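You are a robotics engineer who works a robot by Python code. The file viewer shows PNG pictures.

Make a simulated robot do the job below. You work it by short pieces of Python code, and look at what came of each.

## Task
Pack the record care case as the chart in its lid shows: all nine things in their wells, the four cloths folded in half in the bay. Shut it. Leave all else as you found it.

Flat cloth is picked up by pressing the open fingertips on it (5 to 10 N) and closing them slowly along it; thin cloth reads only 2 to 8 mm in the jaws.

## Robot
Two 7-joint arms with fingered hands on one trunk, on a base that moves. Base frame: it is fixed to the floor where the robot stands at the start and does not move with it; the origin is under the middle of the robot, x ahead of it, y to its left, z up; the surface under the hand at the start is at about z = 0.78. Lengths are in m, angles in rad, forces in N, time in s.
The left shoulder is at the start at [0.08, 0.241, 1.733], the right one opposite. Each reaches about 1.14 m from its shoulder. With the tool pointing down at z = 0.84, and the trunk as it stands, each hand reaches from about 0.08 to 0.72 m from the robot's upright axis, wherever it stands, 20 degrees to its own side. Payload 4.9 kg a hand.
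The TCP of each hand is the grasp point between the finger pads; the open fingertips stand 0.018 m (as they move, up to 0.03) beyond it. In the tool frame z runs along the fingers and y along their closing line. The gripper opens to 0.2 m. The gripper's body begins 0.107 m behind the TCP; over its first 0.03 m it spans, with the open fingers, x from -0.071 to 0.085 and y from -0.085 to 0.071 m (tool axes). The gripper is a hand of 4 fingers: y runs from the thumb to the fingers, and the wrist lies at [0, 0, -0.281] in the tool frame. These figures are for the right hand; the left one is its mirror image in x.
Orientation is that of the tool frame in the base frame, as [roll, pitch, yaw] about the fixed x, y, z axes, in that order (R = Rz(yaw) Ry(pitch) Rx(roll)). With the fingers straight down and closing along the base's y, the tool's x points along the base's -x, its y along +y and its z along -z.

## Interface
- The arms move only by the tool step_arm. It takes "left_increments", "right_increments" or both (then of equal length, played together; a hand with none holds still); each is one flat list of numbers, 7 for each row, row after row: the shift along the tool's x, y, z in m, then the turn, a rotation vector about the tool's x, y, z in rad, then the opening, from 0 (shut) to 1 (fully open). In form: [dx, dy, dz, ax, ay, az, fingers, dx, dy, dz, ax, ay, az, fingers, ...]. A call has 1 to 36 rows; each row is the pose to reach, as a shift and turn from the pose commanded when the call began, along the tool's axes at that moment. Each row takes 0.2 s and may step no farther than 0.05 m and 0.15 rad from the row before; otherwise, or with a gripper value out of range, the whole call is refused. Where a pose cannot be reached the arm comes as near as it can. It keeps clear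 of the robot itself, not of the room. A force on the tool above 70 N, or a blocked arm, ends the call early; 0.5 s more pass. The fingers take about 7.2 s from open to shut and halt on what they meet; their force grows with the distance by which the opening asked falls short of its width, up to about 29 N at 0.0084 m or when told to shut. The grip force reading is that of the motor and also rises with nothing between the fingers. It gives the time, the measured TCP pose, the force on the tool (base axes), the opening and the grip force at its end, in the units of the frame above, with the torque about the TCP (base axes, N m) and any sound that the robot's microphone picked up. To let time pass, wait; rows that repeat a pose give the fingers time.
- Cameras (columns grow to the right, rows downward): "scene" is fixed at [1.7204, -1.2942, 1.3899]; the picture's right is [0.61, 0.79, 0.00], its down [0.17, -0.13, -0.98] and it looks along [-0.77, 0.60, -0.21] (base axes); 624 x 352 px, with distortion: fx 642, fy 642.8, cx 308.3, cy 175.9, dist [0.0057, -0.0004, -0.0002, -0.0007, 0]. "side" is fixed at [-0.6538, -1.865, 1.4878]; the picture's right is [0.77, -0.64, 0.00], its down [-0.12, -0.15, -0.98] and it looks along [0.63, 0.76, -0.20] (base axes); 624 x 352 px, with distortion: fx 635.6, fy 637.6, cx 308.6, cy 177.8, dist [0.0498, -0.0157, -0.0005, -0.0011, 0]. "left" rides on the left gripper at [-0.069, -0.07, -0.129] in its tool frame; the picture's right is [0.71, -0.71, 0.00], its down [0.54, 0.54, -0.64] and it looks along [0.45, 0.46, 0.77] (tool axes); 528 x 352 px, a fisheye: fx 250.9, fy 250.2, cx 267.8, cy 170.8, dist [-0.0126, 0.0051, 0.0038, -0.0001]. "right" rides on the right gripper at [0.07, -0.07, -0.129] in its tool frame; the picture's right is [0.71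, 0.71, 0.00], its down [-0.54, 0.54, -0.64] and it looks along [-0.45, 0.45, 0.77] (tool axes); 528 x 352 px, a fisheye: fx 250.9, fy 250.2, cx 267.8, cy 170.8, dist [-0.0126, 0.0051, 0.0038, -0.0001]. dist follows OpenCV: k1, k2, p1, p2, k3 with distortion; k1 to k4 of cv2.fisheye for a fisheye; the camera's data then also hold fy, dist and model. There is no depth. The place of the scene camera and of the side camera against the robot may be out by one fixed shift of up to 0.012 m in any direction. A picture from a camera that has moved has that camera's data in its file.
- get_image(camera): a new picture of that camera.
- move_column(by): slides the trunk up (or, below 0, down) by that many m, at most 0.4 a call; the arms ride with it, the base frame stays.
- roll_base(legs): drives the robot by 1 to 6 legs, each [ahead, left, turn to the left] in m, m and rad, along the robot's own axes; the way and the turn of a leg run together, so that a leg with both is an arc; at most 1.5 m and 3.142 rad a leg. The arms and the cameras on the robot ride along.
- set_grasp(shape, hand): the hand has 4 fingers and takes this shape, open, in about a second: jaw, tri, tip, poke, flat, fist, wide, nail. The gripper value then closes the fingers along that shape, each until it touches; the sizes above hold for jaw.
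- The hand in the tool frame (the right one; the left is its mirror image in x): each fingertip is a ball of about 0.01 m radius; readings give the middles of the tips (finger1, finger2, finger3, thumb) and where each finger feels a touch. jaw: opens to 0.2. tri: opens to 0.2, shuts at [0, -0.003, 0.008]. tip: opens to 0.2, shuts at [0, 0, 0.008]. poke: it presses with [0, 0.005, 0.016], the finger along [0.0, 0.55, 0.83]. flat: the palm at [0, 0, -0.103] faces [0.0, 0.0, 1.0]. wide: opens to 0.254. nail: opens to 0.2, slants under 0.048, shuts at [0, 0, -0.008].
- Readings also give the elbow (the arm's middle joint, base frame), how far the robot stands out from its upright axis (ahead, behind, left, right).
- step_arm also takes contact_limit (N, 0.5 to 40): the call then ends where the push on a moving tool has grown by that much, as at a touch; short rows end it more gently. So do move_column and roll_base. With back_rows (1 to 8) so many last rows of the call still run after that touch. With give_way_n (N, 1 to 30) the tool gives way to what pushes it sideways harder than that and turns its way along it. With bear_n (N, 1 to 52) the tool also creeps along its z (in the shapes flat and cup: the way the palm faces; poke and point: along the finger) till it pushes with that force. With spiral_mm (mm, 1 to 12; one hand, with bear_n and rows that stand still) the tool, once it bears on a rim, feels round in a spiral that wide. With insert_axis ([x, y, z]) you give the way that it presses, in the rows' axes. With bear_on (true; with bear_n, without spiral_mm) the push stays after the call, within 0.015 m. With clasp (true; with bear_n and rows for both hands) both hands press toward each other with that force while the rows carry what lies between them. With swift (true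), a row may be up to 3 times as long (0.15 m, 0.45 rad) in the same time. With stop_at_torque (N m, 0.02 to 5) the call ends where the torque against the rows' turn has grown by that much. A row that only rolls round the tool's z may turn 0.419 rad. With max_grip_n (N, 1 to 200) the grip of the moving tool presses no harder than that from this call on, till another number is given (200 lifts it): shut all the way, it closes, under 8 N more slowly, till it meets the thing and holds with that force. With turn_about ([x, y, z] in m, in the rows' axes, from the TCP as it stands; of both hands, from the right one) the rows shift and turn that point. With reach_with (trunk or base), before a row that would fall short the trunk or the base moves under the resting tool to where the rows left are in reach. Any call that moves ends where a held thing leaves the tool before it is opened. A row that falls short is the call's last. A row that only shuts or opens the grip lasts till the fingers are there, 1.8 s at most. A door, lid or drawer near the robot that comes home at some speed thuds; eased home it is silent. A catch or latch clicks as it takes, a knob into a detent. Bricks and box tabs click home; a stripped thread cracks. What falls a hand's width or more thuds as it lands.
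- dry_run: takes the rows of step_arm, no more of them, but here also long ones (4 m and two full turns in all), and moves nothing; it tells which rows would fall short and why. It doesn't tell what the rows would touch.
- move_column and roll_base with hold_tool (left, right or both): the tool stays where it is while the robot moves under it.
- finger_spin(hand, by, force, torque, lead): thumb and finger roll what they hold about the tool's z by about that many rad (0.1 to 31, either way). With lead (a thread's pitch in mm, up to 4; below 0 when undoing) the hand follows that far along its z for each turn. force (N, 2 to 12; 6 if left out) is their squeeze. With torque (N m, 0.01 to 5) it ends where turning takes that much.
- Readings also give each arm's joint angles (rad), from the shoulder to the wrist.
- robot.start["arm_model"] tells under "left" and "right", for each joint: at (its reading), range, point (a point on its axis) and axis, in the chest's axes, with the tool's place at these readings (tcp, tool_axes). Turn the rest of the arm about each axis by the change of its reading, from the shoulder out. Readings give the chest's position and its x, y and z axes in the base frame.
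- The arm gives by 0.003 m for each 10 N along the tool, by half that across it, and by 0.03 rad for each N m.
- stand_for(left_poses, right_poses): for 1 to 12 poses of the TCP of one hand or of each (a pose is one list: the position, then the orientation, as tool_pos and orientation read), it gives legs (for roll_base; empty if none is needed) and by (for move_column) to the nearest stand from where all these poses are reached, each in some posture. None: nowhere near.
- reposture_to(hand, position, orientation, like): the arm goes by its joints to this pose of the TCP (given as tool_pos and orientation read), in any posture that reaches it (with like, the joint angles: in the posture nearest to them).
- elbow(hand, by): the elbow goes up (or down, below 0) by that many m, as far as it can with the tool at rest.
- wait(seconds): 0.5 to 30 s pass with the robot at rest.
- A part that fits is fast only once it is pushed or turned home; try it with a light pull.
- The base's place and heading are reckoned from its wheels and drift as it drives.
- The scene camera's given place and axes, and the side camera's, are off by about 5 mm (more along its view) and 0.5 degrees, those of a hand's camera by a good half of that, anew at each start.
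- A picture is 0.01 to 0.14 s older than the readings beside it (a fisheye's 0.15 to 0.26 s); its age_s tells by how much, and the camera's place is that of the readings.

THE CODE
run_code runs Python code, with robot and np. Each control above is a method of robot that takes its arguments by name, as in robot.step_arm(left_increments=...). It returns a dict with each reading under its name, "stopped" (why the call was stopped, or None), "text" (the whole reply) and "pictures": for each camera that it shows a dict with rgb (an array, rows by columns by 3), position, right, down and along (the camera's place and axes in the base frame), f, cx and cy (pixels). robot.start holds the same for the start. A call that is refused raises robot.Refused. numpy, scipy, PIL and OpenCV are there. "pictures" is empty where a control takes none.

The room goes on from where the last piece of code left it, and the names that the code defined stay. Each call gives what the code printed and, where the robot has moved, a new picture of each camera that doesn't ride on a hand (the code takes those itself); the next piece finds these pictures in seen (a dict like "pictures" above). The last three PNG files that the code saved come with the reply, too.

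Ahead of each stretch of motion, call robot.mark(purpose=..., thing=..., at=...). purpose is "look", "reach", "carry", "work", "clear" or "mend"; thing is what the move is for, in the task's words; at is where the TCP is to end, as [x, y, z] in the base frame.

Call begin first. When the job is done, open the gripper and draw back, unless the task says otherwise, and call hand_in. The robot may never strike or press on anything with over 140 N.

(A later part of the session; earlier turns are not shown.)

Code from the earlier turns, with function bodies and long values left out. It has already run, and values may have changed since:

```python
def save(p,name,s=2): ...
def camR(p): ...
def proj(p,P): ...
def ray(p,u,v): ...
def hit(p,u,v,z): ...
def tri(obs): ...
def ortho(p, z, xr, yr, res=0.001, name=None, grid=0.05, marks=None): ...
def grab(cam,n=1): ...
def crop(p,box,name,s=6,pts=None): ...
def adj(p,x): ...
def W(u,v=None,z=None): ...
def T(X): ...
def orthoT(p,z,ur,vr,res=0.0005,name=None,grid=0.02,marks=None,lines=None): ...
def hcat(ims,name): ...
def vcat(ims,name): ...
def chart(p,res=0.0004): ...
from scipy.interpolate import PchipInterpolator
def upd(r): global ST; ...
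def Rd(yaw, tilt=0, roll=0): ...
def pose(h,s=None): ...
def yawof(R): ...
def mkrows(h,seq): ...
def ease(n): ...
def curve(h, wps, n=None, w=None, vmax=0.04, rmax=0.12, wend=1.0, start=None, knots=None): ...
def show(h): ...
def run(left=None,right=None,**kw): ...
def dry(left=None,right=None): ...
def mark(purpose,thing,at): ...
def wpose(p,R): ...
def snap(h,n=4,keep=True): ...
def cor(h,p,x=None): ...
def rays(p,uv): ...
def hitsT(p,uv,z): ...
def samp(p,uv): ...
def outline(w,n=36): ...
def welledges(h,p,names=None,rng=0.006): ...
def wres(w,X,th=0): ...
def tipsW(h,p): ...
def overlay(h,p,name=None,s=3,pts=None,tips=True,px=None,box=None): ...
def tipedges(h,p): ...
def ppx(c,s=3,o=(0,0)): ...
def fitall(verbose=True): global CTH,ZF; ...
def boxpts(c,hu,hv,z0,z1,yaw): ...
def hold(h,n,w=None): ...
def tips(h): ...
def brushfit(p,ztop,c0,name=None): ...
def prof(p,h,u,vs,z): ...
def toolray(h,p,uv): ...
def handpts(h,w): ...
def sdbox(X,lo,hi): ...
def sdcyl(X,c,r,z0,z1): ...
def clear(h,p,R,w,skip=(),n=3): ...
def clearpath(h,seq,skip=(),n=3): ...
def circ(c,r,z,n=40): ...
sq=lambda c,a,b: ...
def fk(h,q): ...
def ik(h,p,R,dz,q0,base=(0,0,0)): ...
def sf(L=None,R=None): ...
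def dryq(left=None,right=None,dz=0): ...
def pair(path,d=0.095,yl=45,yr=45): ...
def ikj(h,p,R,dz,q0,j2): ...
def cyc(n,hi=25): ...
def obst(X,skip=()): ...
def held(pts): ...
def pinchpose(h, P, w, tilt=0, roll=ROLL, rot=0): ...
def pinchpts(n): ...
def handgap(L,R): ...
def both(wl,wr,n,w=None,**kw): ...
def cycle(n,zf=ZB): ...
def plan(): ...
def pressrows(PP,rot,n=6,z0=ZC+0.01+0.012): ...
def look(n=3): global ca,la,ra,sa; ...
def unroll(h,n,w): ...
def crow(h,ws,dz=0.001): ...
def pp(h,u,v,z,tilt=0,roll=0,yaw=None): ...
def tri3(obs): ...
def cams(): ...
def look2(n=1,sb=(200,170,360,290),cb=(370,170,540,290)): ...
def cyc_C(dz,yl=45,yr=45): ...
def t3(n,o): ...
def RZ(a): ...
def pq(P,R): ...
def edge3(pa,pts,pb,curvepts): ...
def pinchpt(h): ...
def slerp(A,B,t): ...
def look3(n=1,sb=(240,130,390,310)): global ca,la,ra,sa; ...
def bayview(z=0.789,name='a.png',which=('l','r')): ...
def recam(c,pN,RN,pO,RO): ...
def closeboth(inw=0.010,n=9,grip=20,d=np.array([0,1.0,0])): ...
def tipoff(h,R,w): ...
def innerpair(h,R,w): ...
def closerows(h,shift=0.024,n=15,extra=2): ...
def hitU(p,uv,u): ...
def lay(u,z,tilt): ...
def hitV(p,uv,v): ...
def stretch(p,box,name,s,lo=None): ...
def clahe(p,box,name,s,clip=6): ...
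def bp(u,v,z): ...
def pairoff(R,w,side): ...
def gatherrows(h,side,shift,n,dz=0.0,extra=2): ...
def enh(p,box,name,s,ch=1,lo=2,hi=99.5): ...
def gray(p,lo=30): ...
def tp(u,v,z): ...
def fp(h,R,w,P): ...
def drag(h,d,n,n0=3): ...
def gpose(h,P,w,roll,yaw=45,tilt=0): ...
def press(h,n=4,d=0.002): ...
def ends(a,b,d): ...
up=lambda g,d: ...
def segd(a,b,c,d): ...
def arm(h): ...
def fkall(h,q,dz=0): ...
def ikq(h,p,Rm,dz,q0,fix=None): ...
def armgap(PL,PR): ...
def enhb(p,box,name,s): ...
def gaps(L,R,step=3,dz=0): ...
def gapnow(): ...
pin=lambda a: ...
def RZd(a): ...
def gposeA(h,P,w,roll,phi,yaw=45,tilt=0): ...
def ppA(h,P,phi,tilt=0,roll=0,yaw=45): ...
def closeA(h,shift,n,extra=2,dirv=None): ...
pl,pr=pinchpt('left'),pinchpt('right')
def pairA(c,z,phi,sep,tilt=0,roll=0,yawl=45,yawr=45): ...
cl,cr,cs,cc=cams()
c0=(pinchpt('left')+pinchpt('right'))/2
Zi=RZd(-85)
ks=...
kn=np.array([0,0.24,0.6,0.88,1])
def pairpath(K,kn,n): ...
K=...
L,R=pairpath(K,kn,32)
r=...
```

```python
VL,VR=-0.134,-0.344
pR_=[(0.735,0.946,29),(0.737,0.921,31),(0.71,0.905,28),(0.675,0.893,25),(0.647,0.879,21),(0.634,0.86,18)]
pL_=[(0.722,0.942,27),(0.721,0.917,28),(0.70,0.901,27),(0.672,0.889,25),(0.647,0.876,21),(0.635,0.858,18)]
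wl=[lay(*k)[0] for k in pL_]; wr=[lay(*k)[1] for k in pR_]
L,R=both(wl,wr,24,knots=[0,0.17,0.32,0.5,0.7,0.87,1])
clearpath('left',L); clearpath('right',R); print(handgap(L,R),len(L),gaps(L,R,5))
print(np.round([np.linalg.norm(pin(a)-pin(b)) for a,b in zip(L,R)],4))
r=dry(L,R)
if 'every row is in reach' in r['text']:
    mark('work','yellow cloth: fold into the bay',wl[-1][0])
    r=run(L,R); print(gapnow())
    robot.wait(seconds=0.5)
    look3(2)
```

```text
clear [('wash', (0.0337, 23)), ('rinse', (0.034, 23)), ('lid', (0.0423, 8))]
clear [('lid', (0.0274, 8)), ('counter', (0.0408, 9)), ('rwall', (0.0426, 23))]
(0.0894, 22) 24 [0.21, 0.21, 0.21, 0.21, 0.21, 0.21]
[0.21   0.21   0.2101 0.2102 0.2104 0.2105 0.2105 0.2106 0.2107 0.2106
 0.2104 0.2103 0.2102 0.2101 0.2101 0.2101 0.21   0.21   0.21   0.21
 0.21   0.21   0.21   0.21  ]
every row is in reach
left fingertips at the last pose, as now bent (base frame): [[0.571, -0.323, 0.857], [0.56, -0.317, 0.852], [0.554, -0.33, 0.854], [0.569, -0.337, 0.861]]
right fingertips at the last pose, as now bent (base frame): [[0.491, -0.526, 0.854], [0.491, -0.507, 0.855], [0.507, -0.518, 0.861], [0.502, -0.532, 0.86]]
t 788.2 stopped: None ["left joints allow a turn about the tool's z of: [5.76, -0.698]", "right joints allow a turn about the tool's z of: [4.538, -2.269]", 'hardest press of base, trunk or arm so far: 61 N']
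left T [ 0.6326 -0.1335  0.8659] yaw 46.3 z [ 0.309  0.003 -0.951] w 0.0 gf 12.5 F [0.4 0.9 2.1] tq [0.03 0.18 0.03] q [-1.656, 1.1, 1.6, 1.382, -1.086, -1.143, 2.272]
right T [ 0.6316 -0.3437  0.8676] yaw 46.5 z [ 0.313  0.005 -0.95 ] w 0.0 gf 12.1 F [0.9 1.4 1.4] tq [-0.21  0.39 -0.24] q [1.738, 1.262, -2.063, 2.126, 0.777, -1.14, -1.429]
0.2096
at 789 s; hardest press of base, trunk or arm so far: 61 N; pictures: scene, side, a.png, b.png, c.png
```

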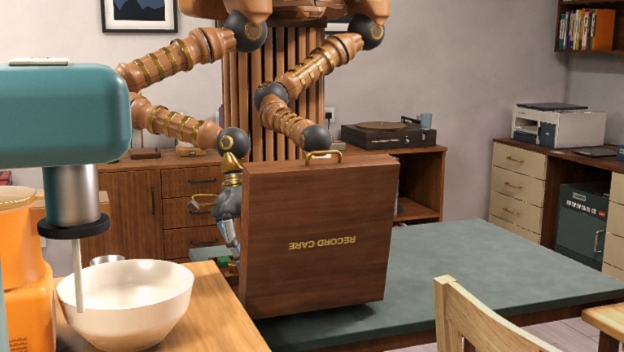

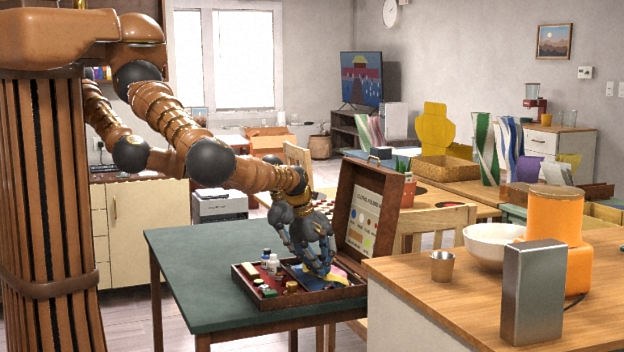

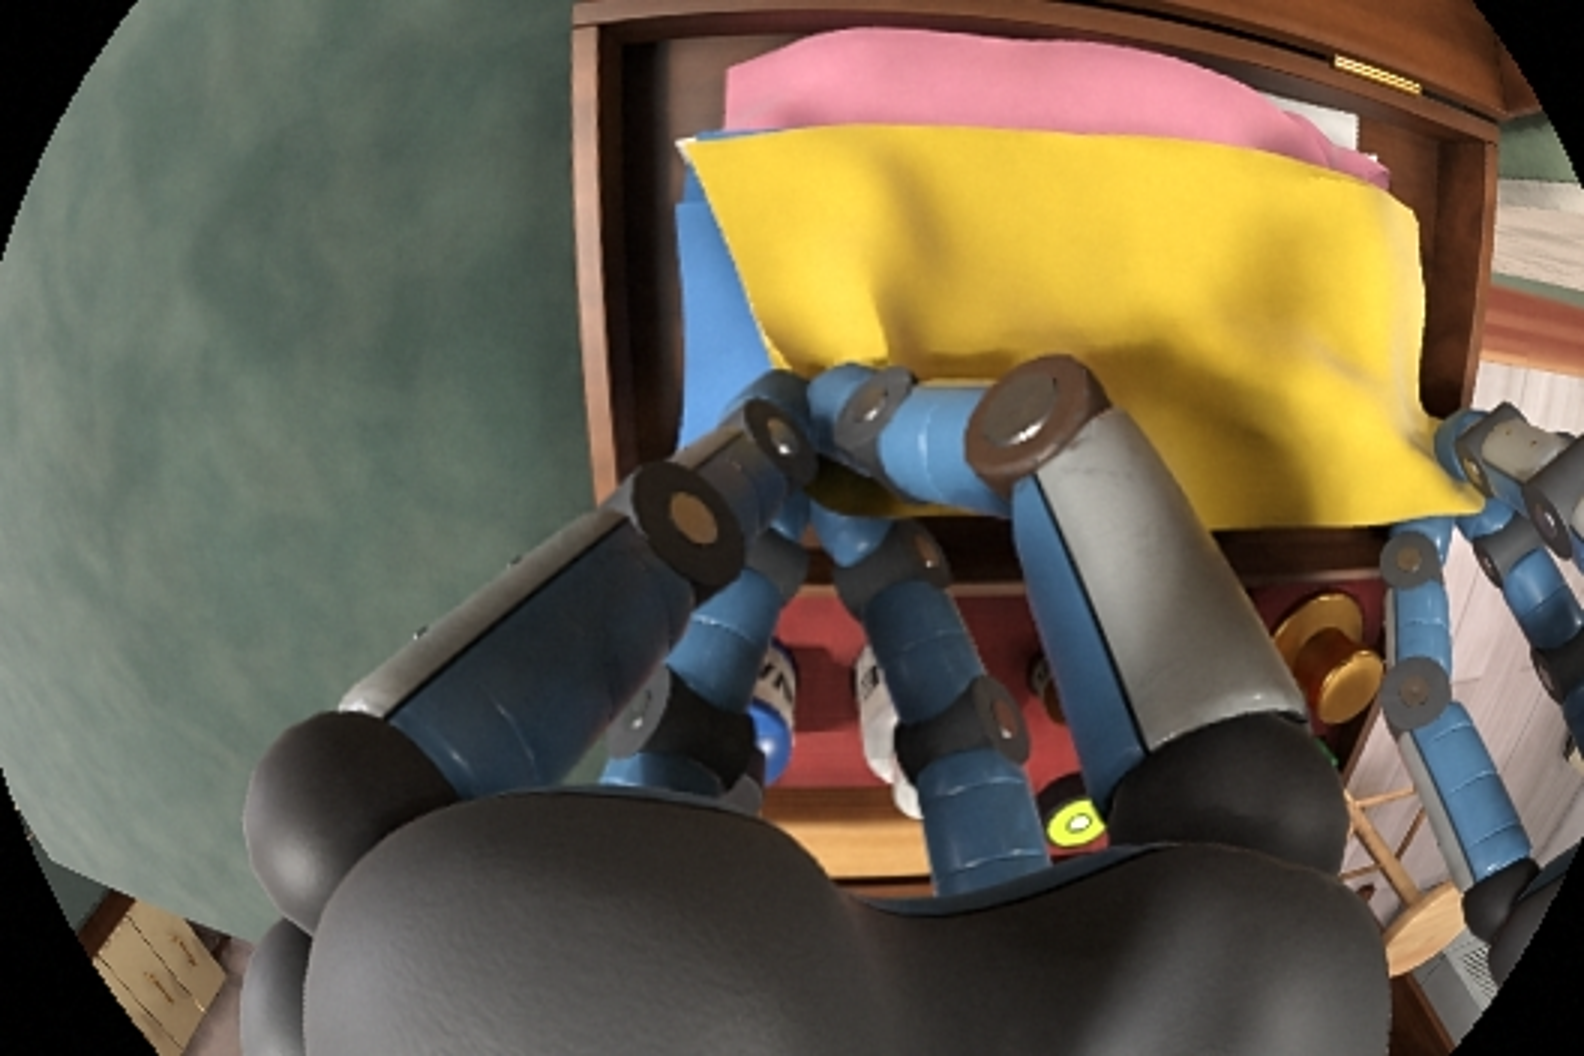

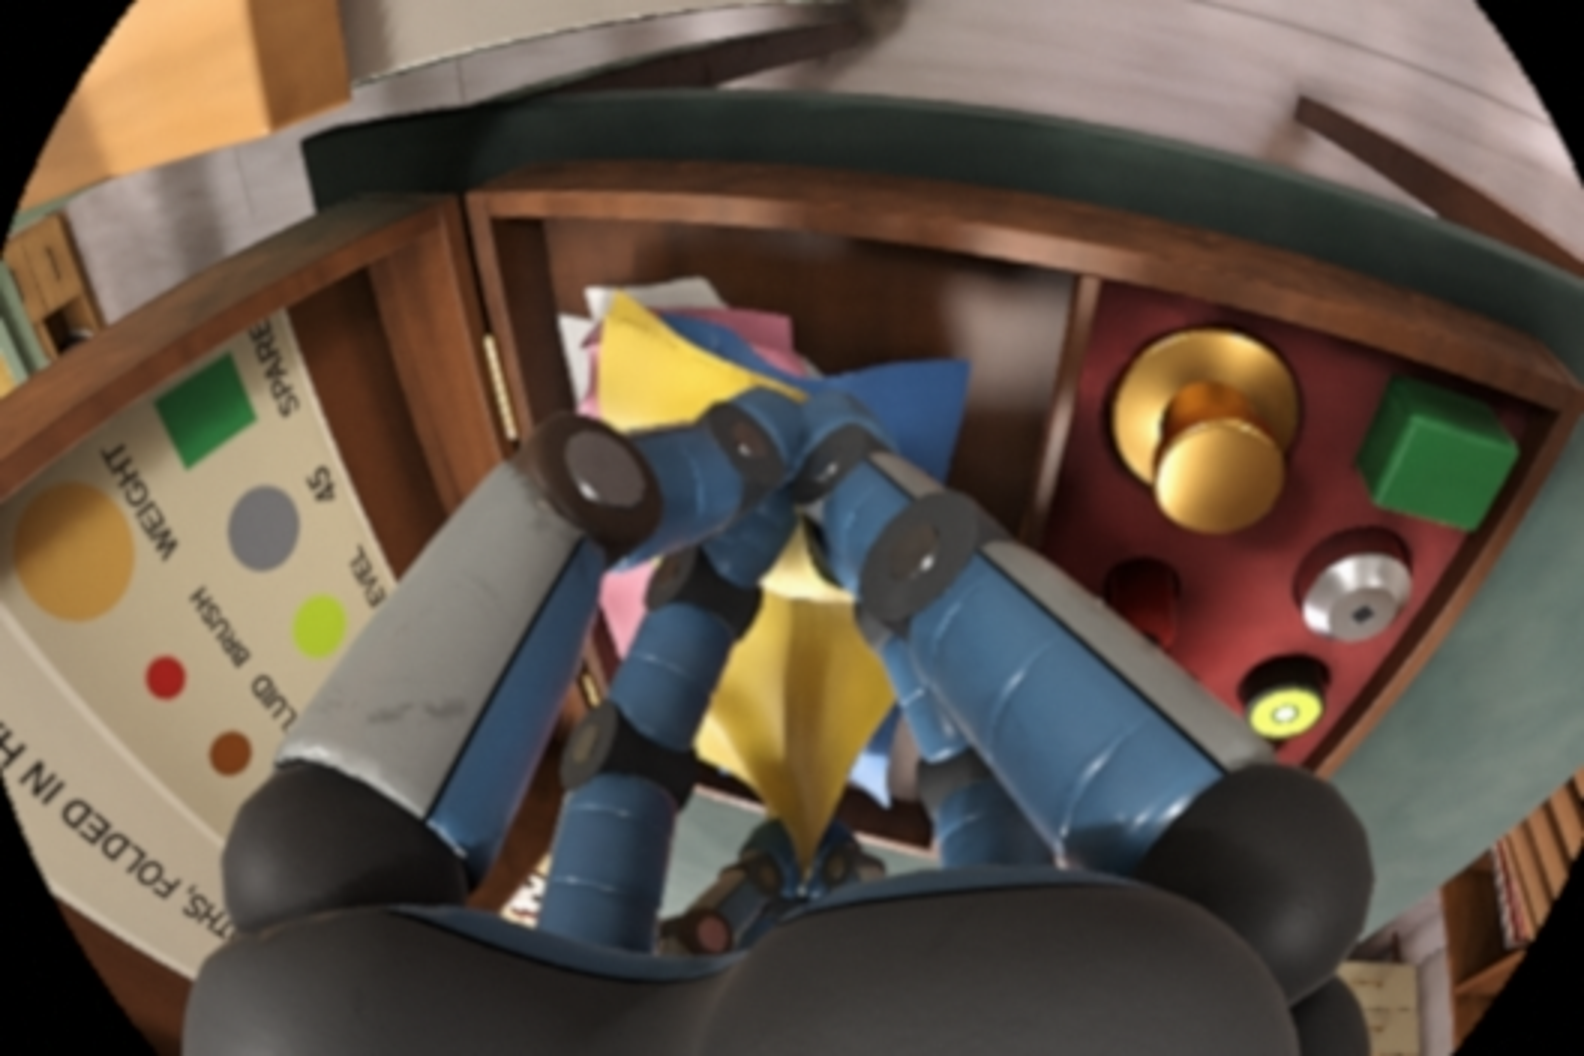

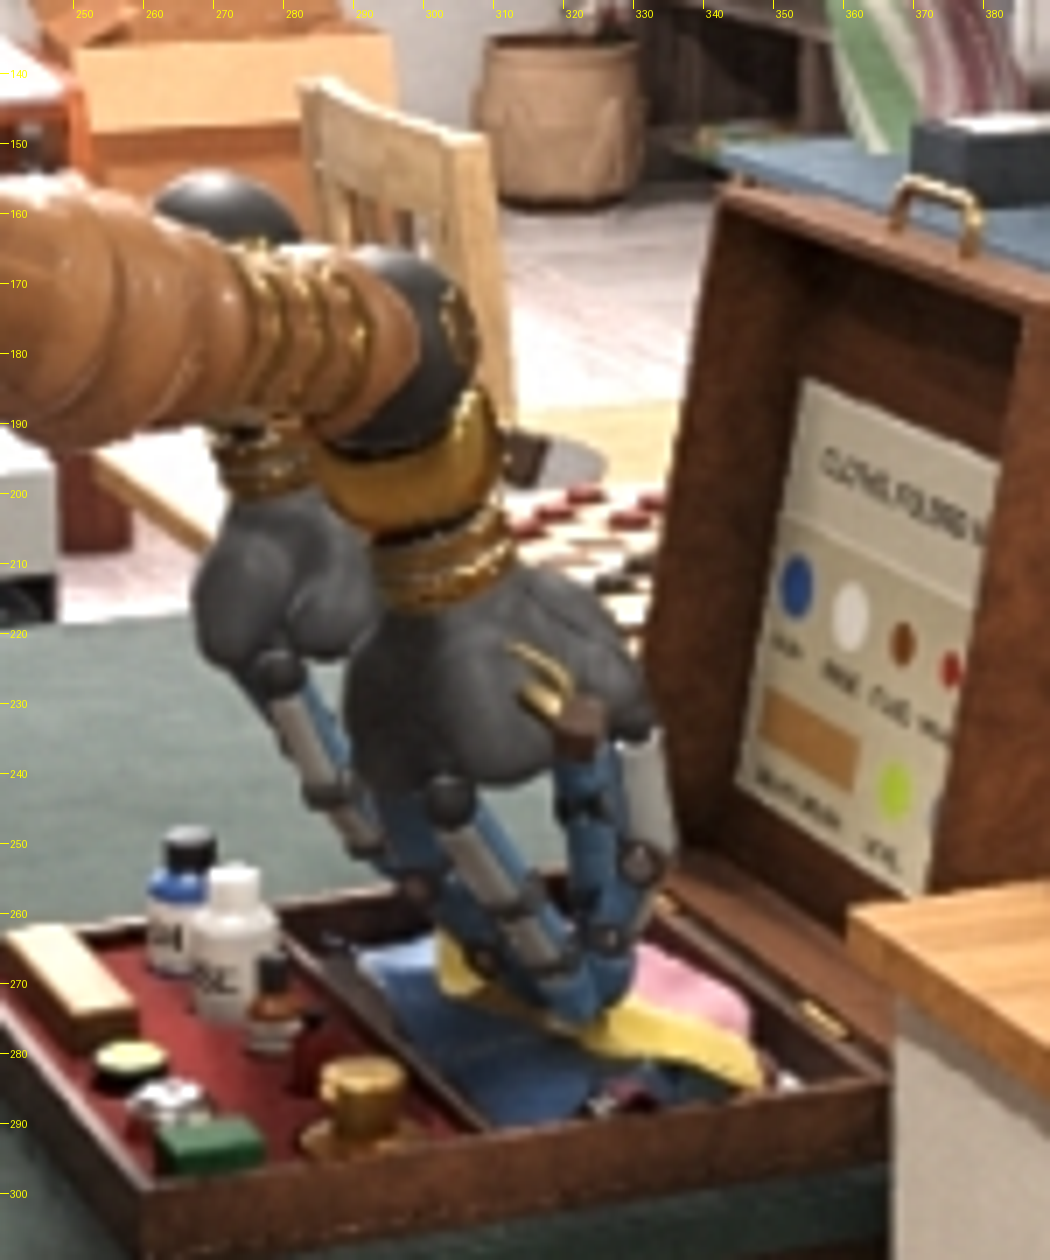

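```python
wl=[lay(0.639,0.843,16)[0]]; wr=[lay(0.638,0.843,16)[1]]
L,R=both(wl,wr,5)
print(clear('left',L[-1][0],L[-1][1],0.04),clear('right',R[-1][0],R[-1][1],0.04))
r=run(L,R)
mark('clear','yellow cloth',L[-1][0]+[0,0,0.006])
l,r_=lay(0.641,0.85,13); print(clear('left',l[0],l[1],0.04),clear('right',r_[0],r_[1],0.04))
L,R=both([l],[r_],9,w=0.04,wend=0.1)
r=run(L,R)
robot.wait(seconds=0.5)
look3(2)
```

```text
[('rinse', 0.0237), ('wash', 0.0268), ('lwall', 0.0326)] [('rwall', 0.0191), ('counter', 0.0294), ('div', 0.0337)]
t 790.1 stopped: None ["left joints allow a turn about the tool's z of: [5.76, -0.698]", "right joints allow a turn about the tool's z of: [4.712, -2.269]", 'hardest press of base, trunk or arm so far: 61 N']
left T [ 0.6365 -0.1344  0.8505] yaw 46.0 z [ 0.278 -0.002 -0.961] w 0.0 gf 12.1 F [-0.3  0.5  1.4] tq [-0.01  0.14  0.16] q [-1.616, 1.094, 1.6, 1.323, -1.089, -1.148, 2.286]
right T [ 0.6362 -0.3436  0.8505] yaw 46.2 z [ 0.273 -0.003 -0.962] w 0.0 gf 12.1 F [1.  0.4 1.3] tq [-0.02  0.33 -0.12] q [1.696, 1.253, -2.065, 2.072, 0.808, -1.148, -1.442]
[('rinse', 0.0334), ('wash', 0.0351), ('lwall', 0.0375)] [('counter', 0.0252), ('rwall', 0.0257), ('div', 0.042)]
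t 792.7 stopped: None ["left joints allow a turn about the tool's z of: [5.76, -0.698]", "right joints allow a turn about the tool's z of: [4.887, -2.094]", 'hardest press of base, trunk or arm so far: 61 N']
left T [ 0.639  -0.1337  0.8575] yaw 45.6 z [ 0.228  0.002 -0.974] w 0.0409 gf 0.0 F [0.5 1.  2.1] tq [-0.12  0.38 -0.16] q [-1.578, 1.119, 1.588, 1.286, -1.122, -1.199, 2.293]
right T [ 0.6384 -0.3443  0.8576] yaw 45.4 z [ 0.228  0.004 -0.974] w 0.0392 gf 0.1 F [1.3 2.5 0. ] tq [-0.36  0.25 -0.36] q [1.67, 1.272, -2.037, 2.051, 0.892, -1.169, -1.461]
at 793 s; hardest press of base, trunk or arm so far: 61 N; pictures: scene, side, a.png, b.png, c.png
```

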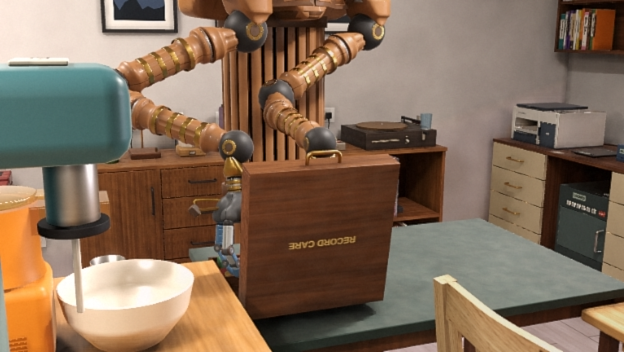

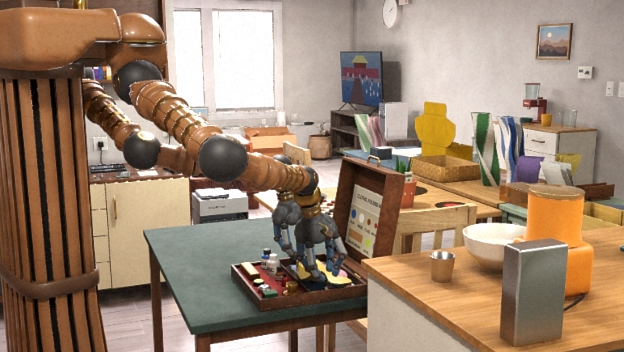

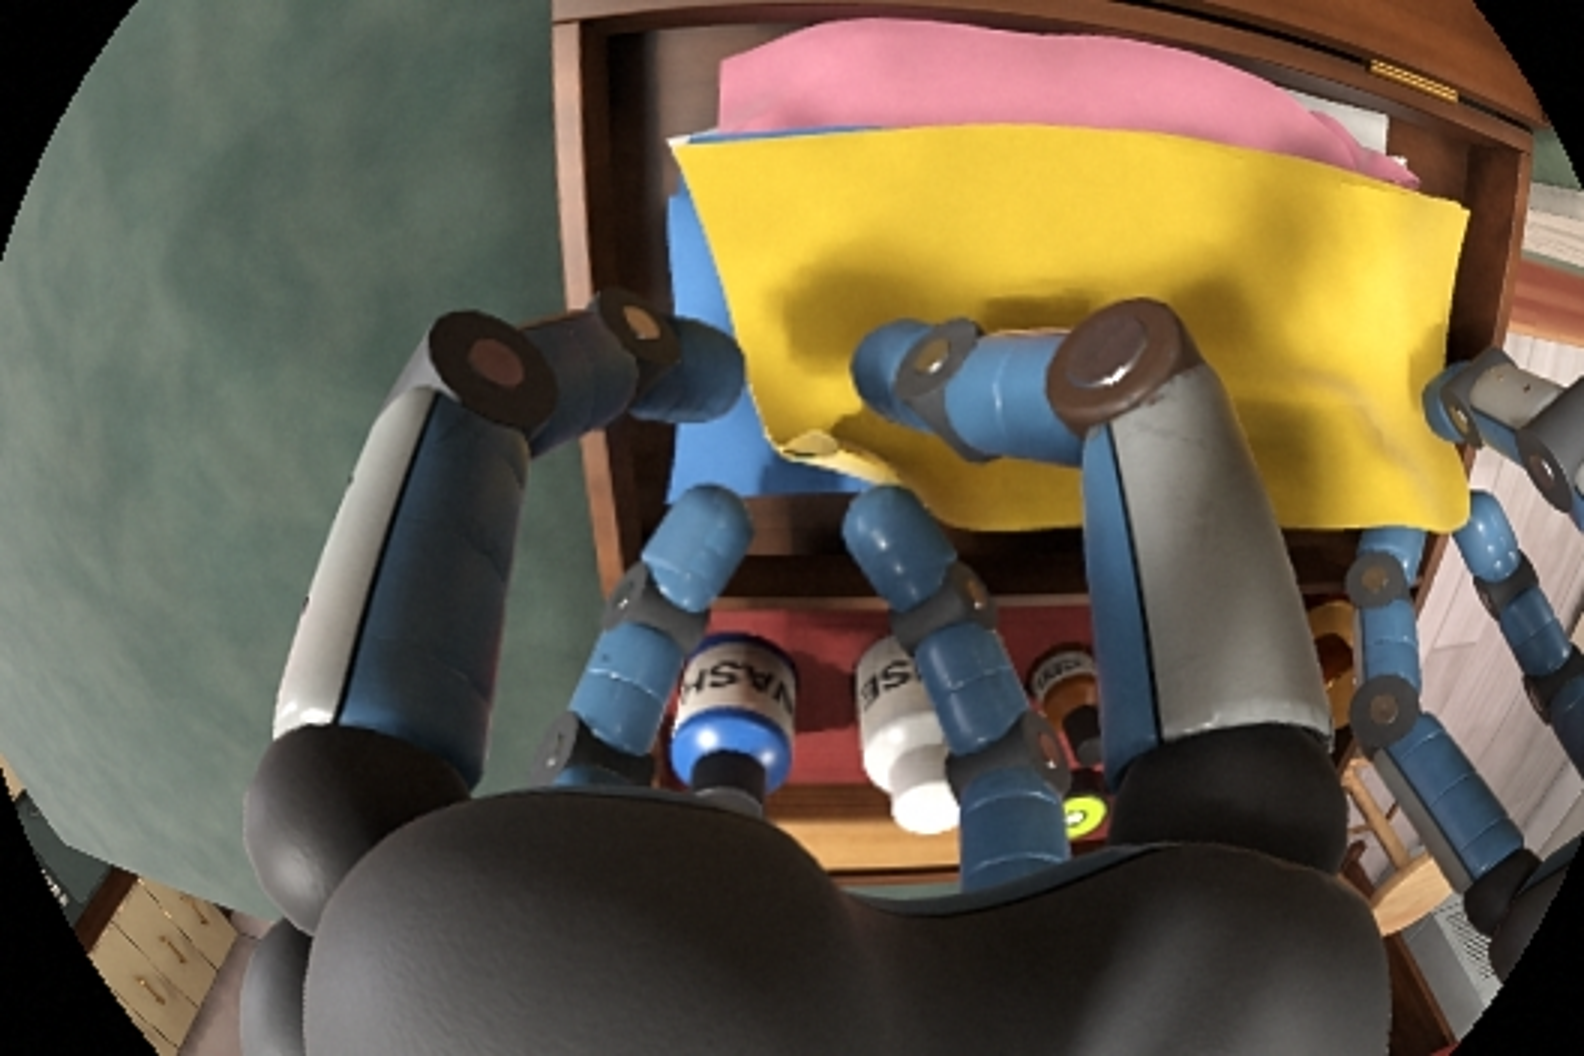

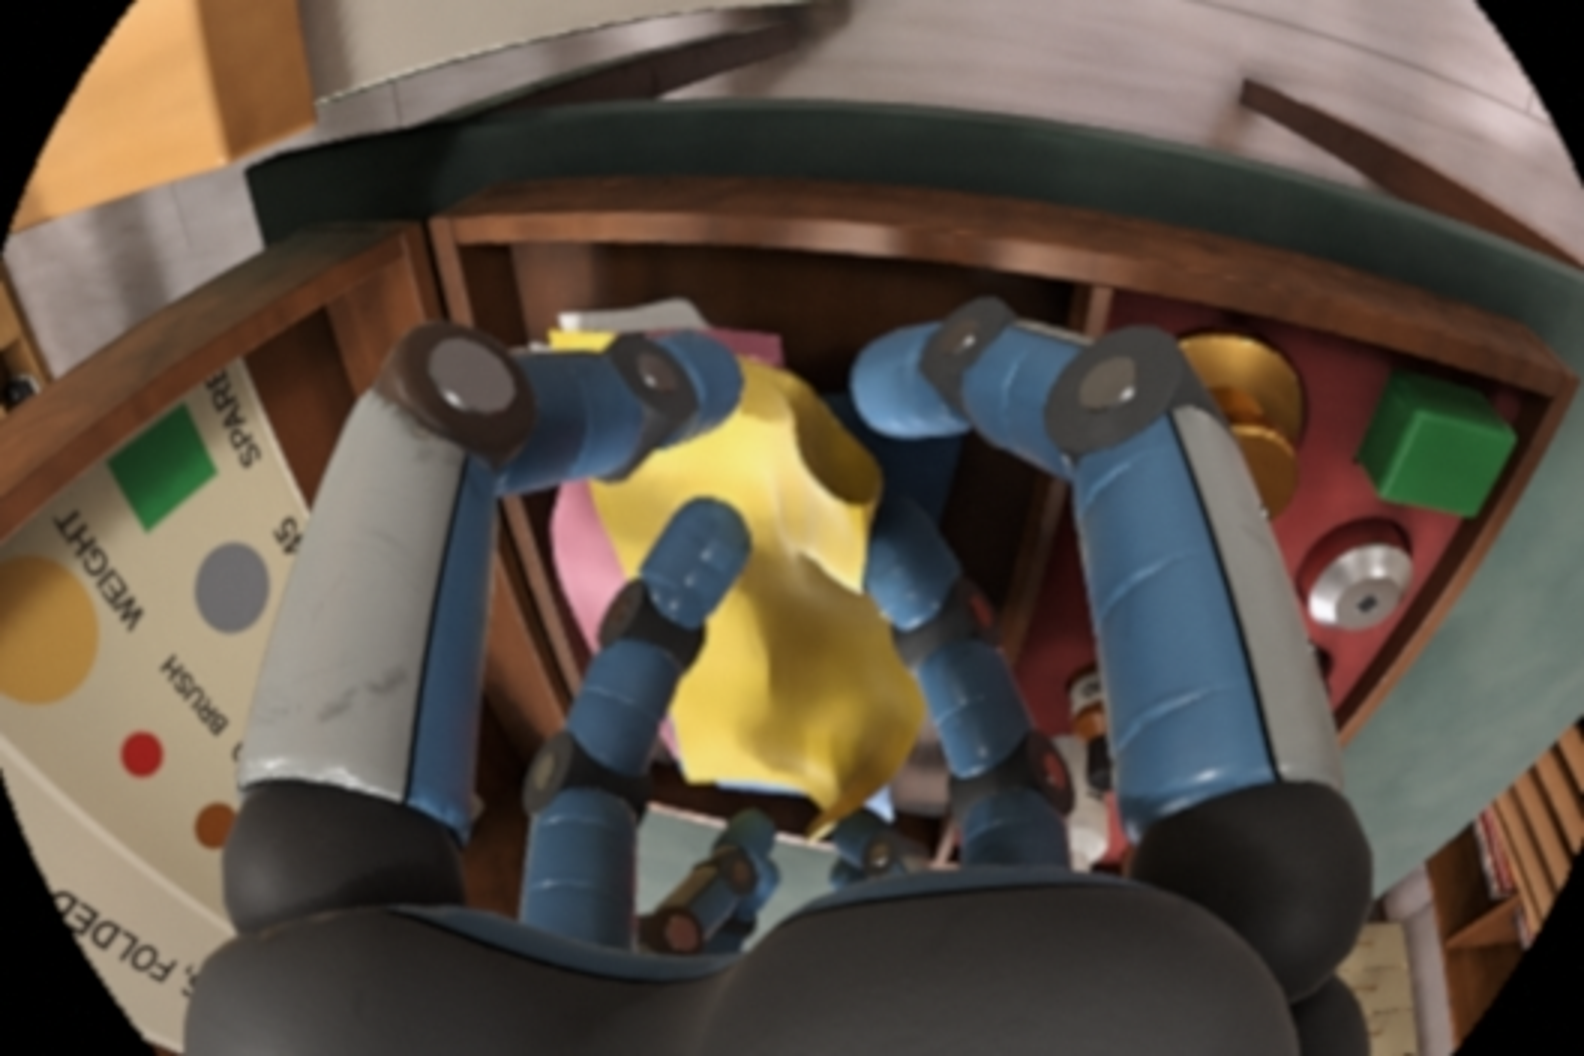

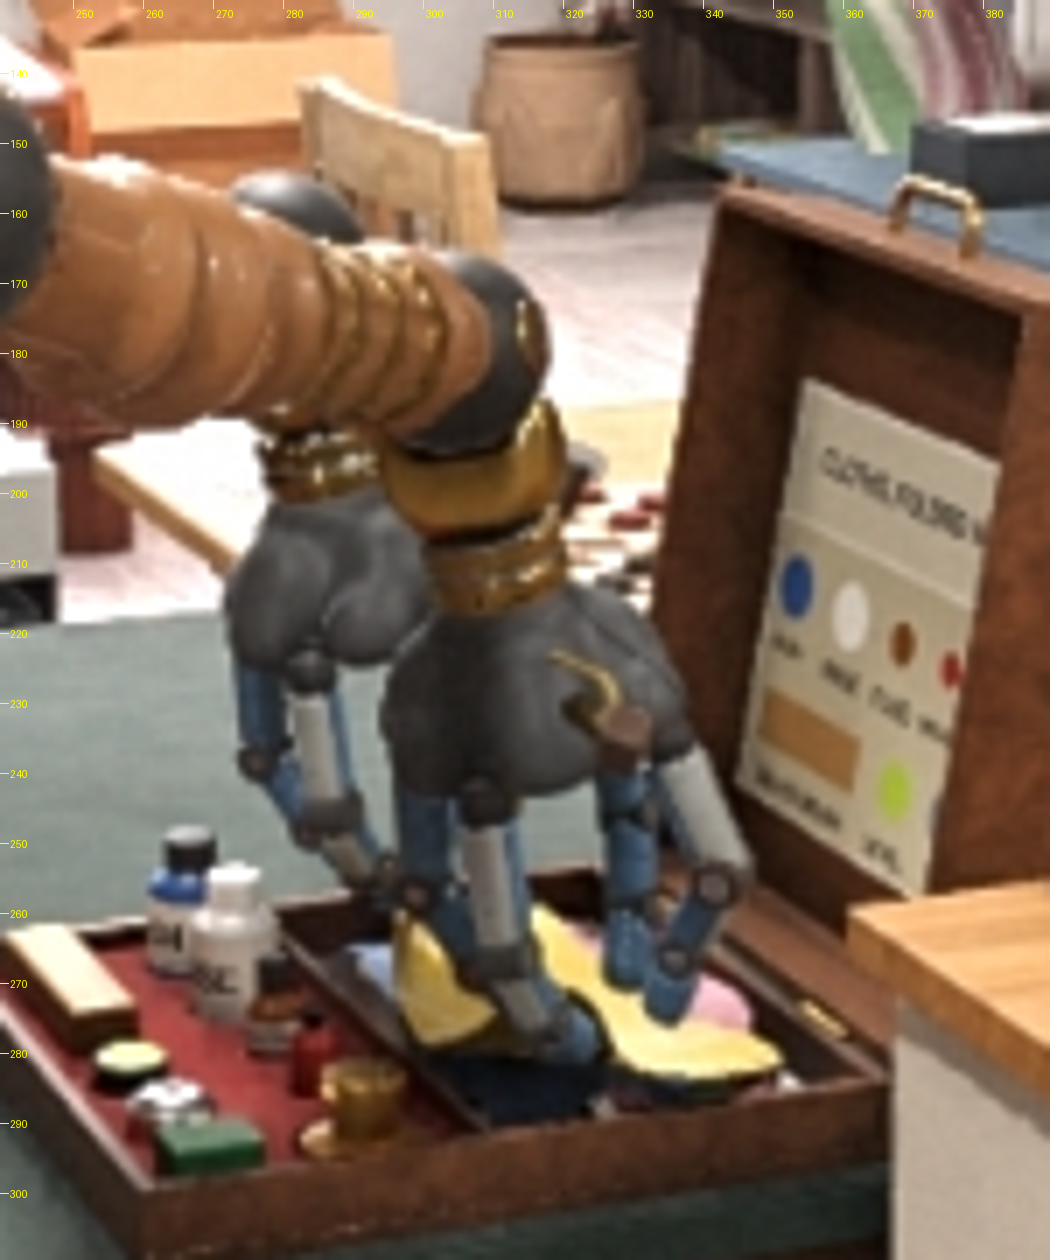

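```python
pl,pr=pinchpt('left'),pinchpt('right')
wl=[pp('left',0.630,-0.116,0.853,10,0,45),pp('left',0.622,-0.100,0.866,8,0,45),pp('left',0.622,-0.088,0.91,5,0,45),pp('left',0.635,-0.085,0.965,4,0,45)]
wr=[pp('right',0.628,-0.357,0.851,11,0,45),pp('right',0.616,-0.372,0.862,10,0,45),pp('right',0.614,-0.374,0.91,8,0,45),pp('right',0.63,-0.35,0.965,6,0,45)]
L,R=both(wl,wr,18,knots=[0,0.25,0.48,0.75,1])
for i in range(len(L)):
    w=0.04 if i<12 else min(0.085,0.04+0.008*(i-11))
    L[i]=(L[i][0],L[i][1],w/0.2); R[i]=(R[i][0],R[i][1],w/0.2)
clearpath('left',L); clearpath('right',R); print(handgap(L,R))
r=dry(L,R)
if 'every row is in reach' in r['text']:
    mark('clear','yellow cloth',wl[-1][0])
    r=run(L,R)
    robot.wait(seconds=0.5)
    look3(3)
```

```text
clear [('lwall', (0.029, 5)), ('rinse', (0.0307, 3)), ('wash', (0.035, 0))]
clear [('rwall', (0.0227, 4)), ('counter', (0.0244, 3)), ('div', (0.0325, 6))]
(0.0853, 0)
every row is in reach
left fingertips at the last pose, as now bent (base frame): [[0.605, -0.263, 0.966], [0.565, -0.25, 0.964], [0.552, -0.291, 0.964], [0.592, -0.304, 0.967]]
right fingertips at the last pose, as now bent (base frame): [[0.465, -0.541, 0.963], [0.478, -0.501, 0.962], [0.518, -0.514, 0.966], [0.505, -0.554, 0.967]]
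t 797.3 stopped: None ["left joints allow a turn about the tool's z of: [5.76, -0.524]", "right joints allow a turn about the tool's z of: [4.887, -1.571]", 'hardest press of base, trunk or arm so far: 61 N']
left T [ 0.6358 -0.0846  0.9729] yaw 45.3 z [ 0.067 -0.    -0.998] w 0.0851 gf 0.0 F [-0.9  0.1  0.9] tq [ 0.1  -0.17 -0.07] q [-1.501, 1.274, 1.534, 1.398, -1.255, -1.487, 2.15]
right T [ 0.6303 -0.3497  0.9731] yaw 45.3 z [ 0.106 -0.002 -0.994] w 0.0826 gf 0.0 F [-0.8  0.7 -0.1] tq [-0.09 -0.12 -0.18] q [1.635, 1.449, -1.857, 2.131, 1.222, -1.328, -1.489]
at 798 s; hardest press of base, trunk or arm so far: 61 N; pictures: scene, side, a.png, b.png, c.png
```

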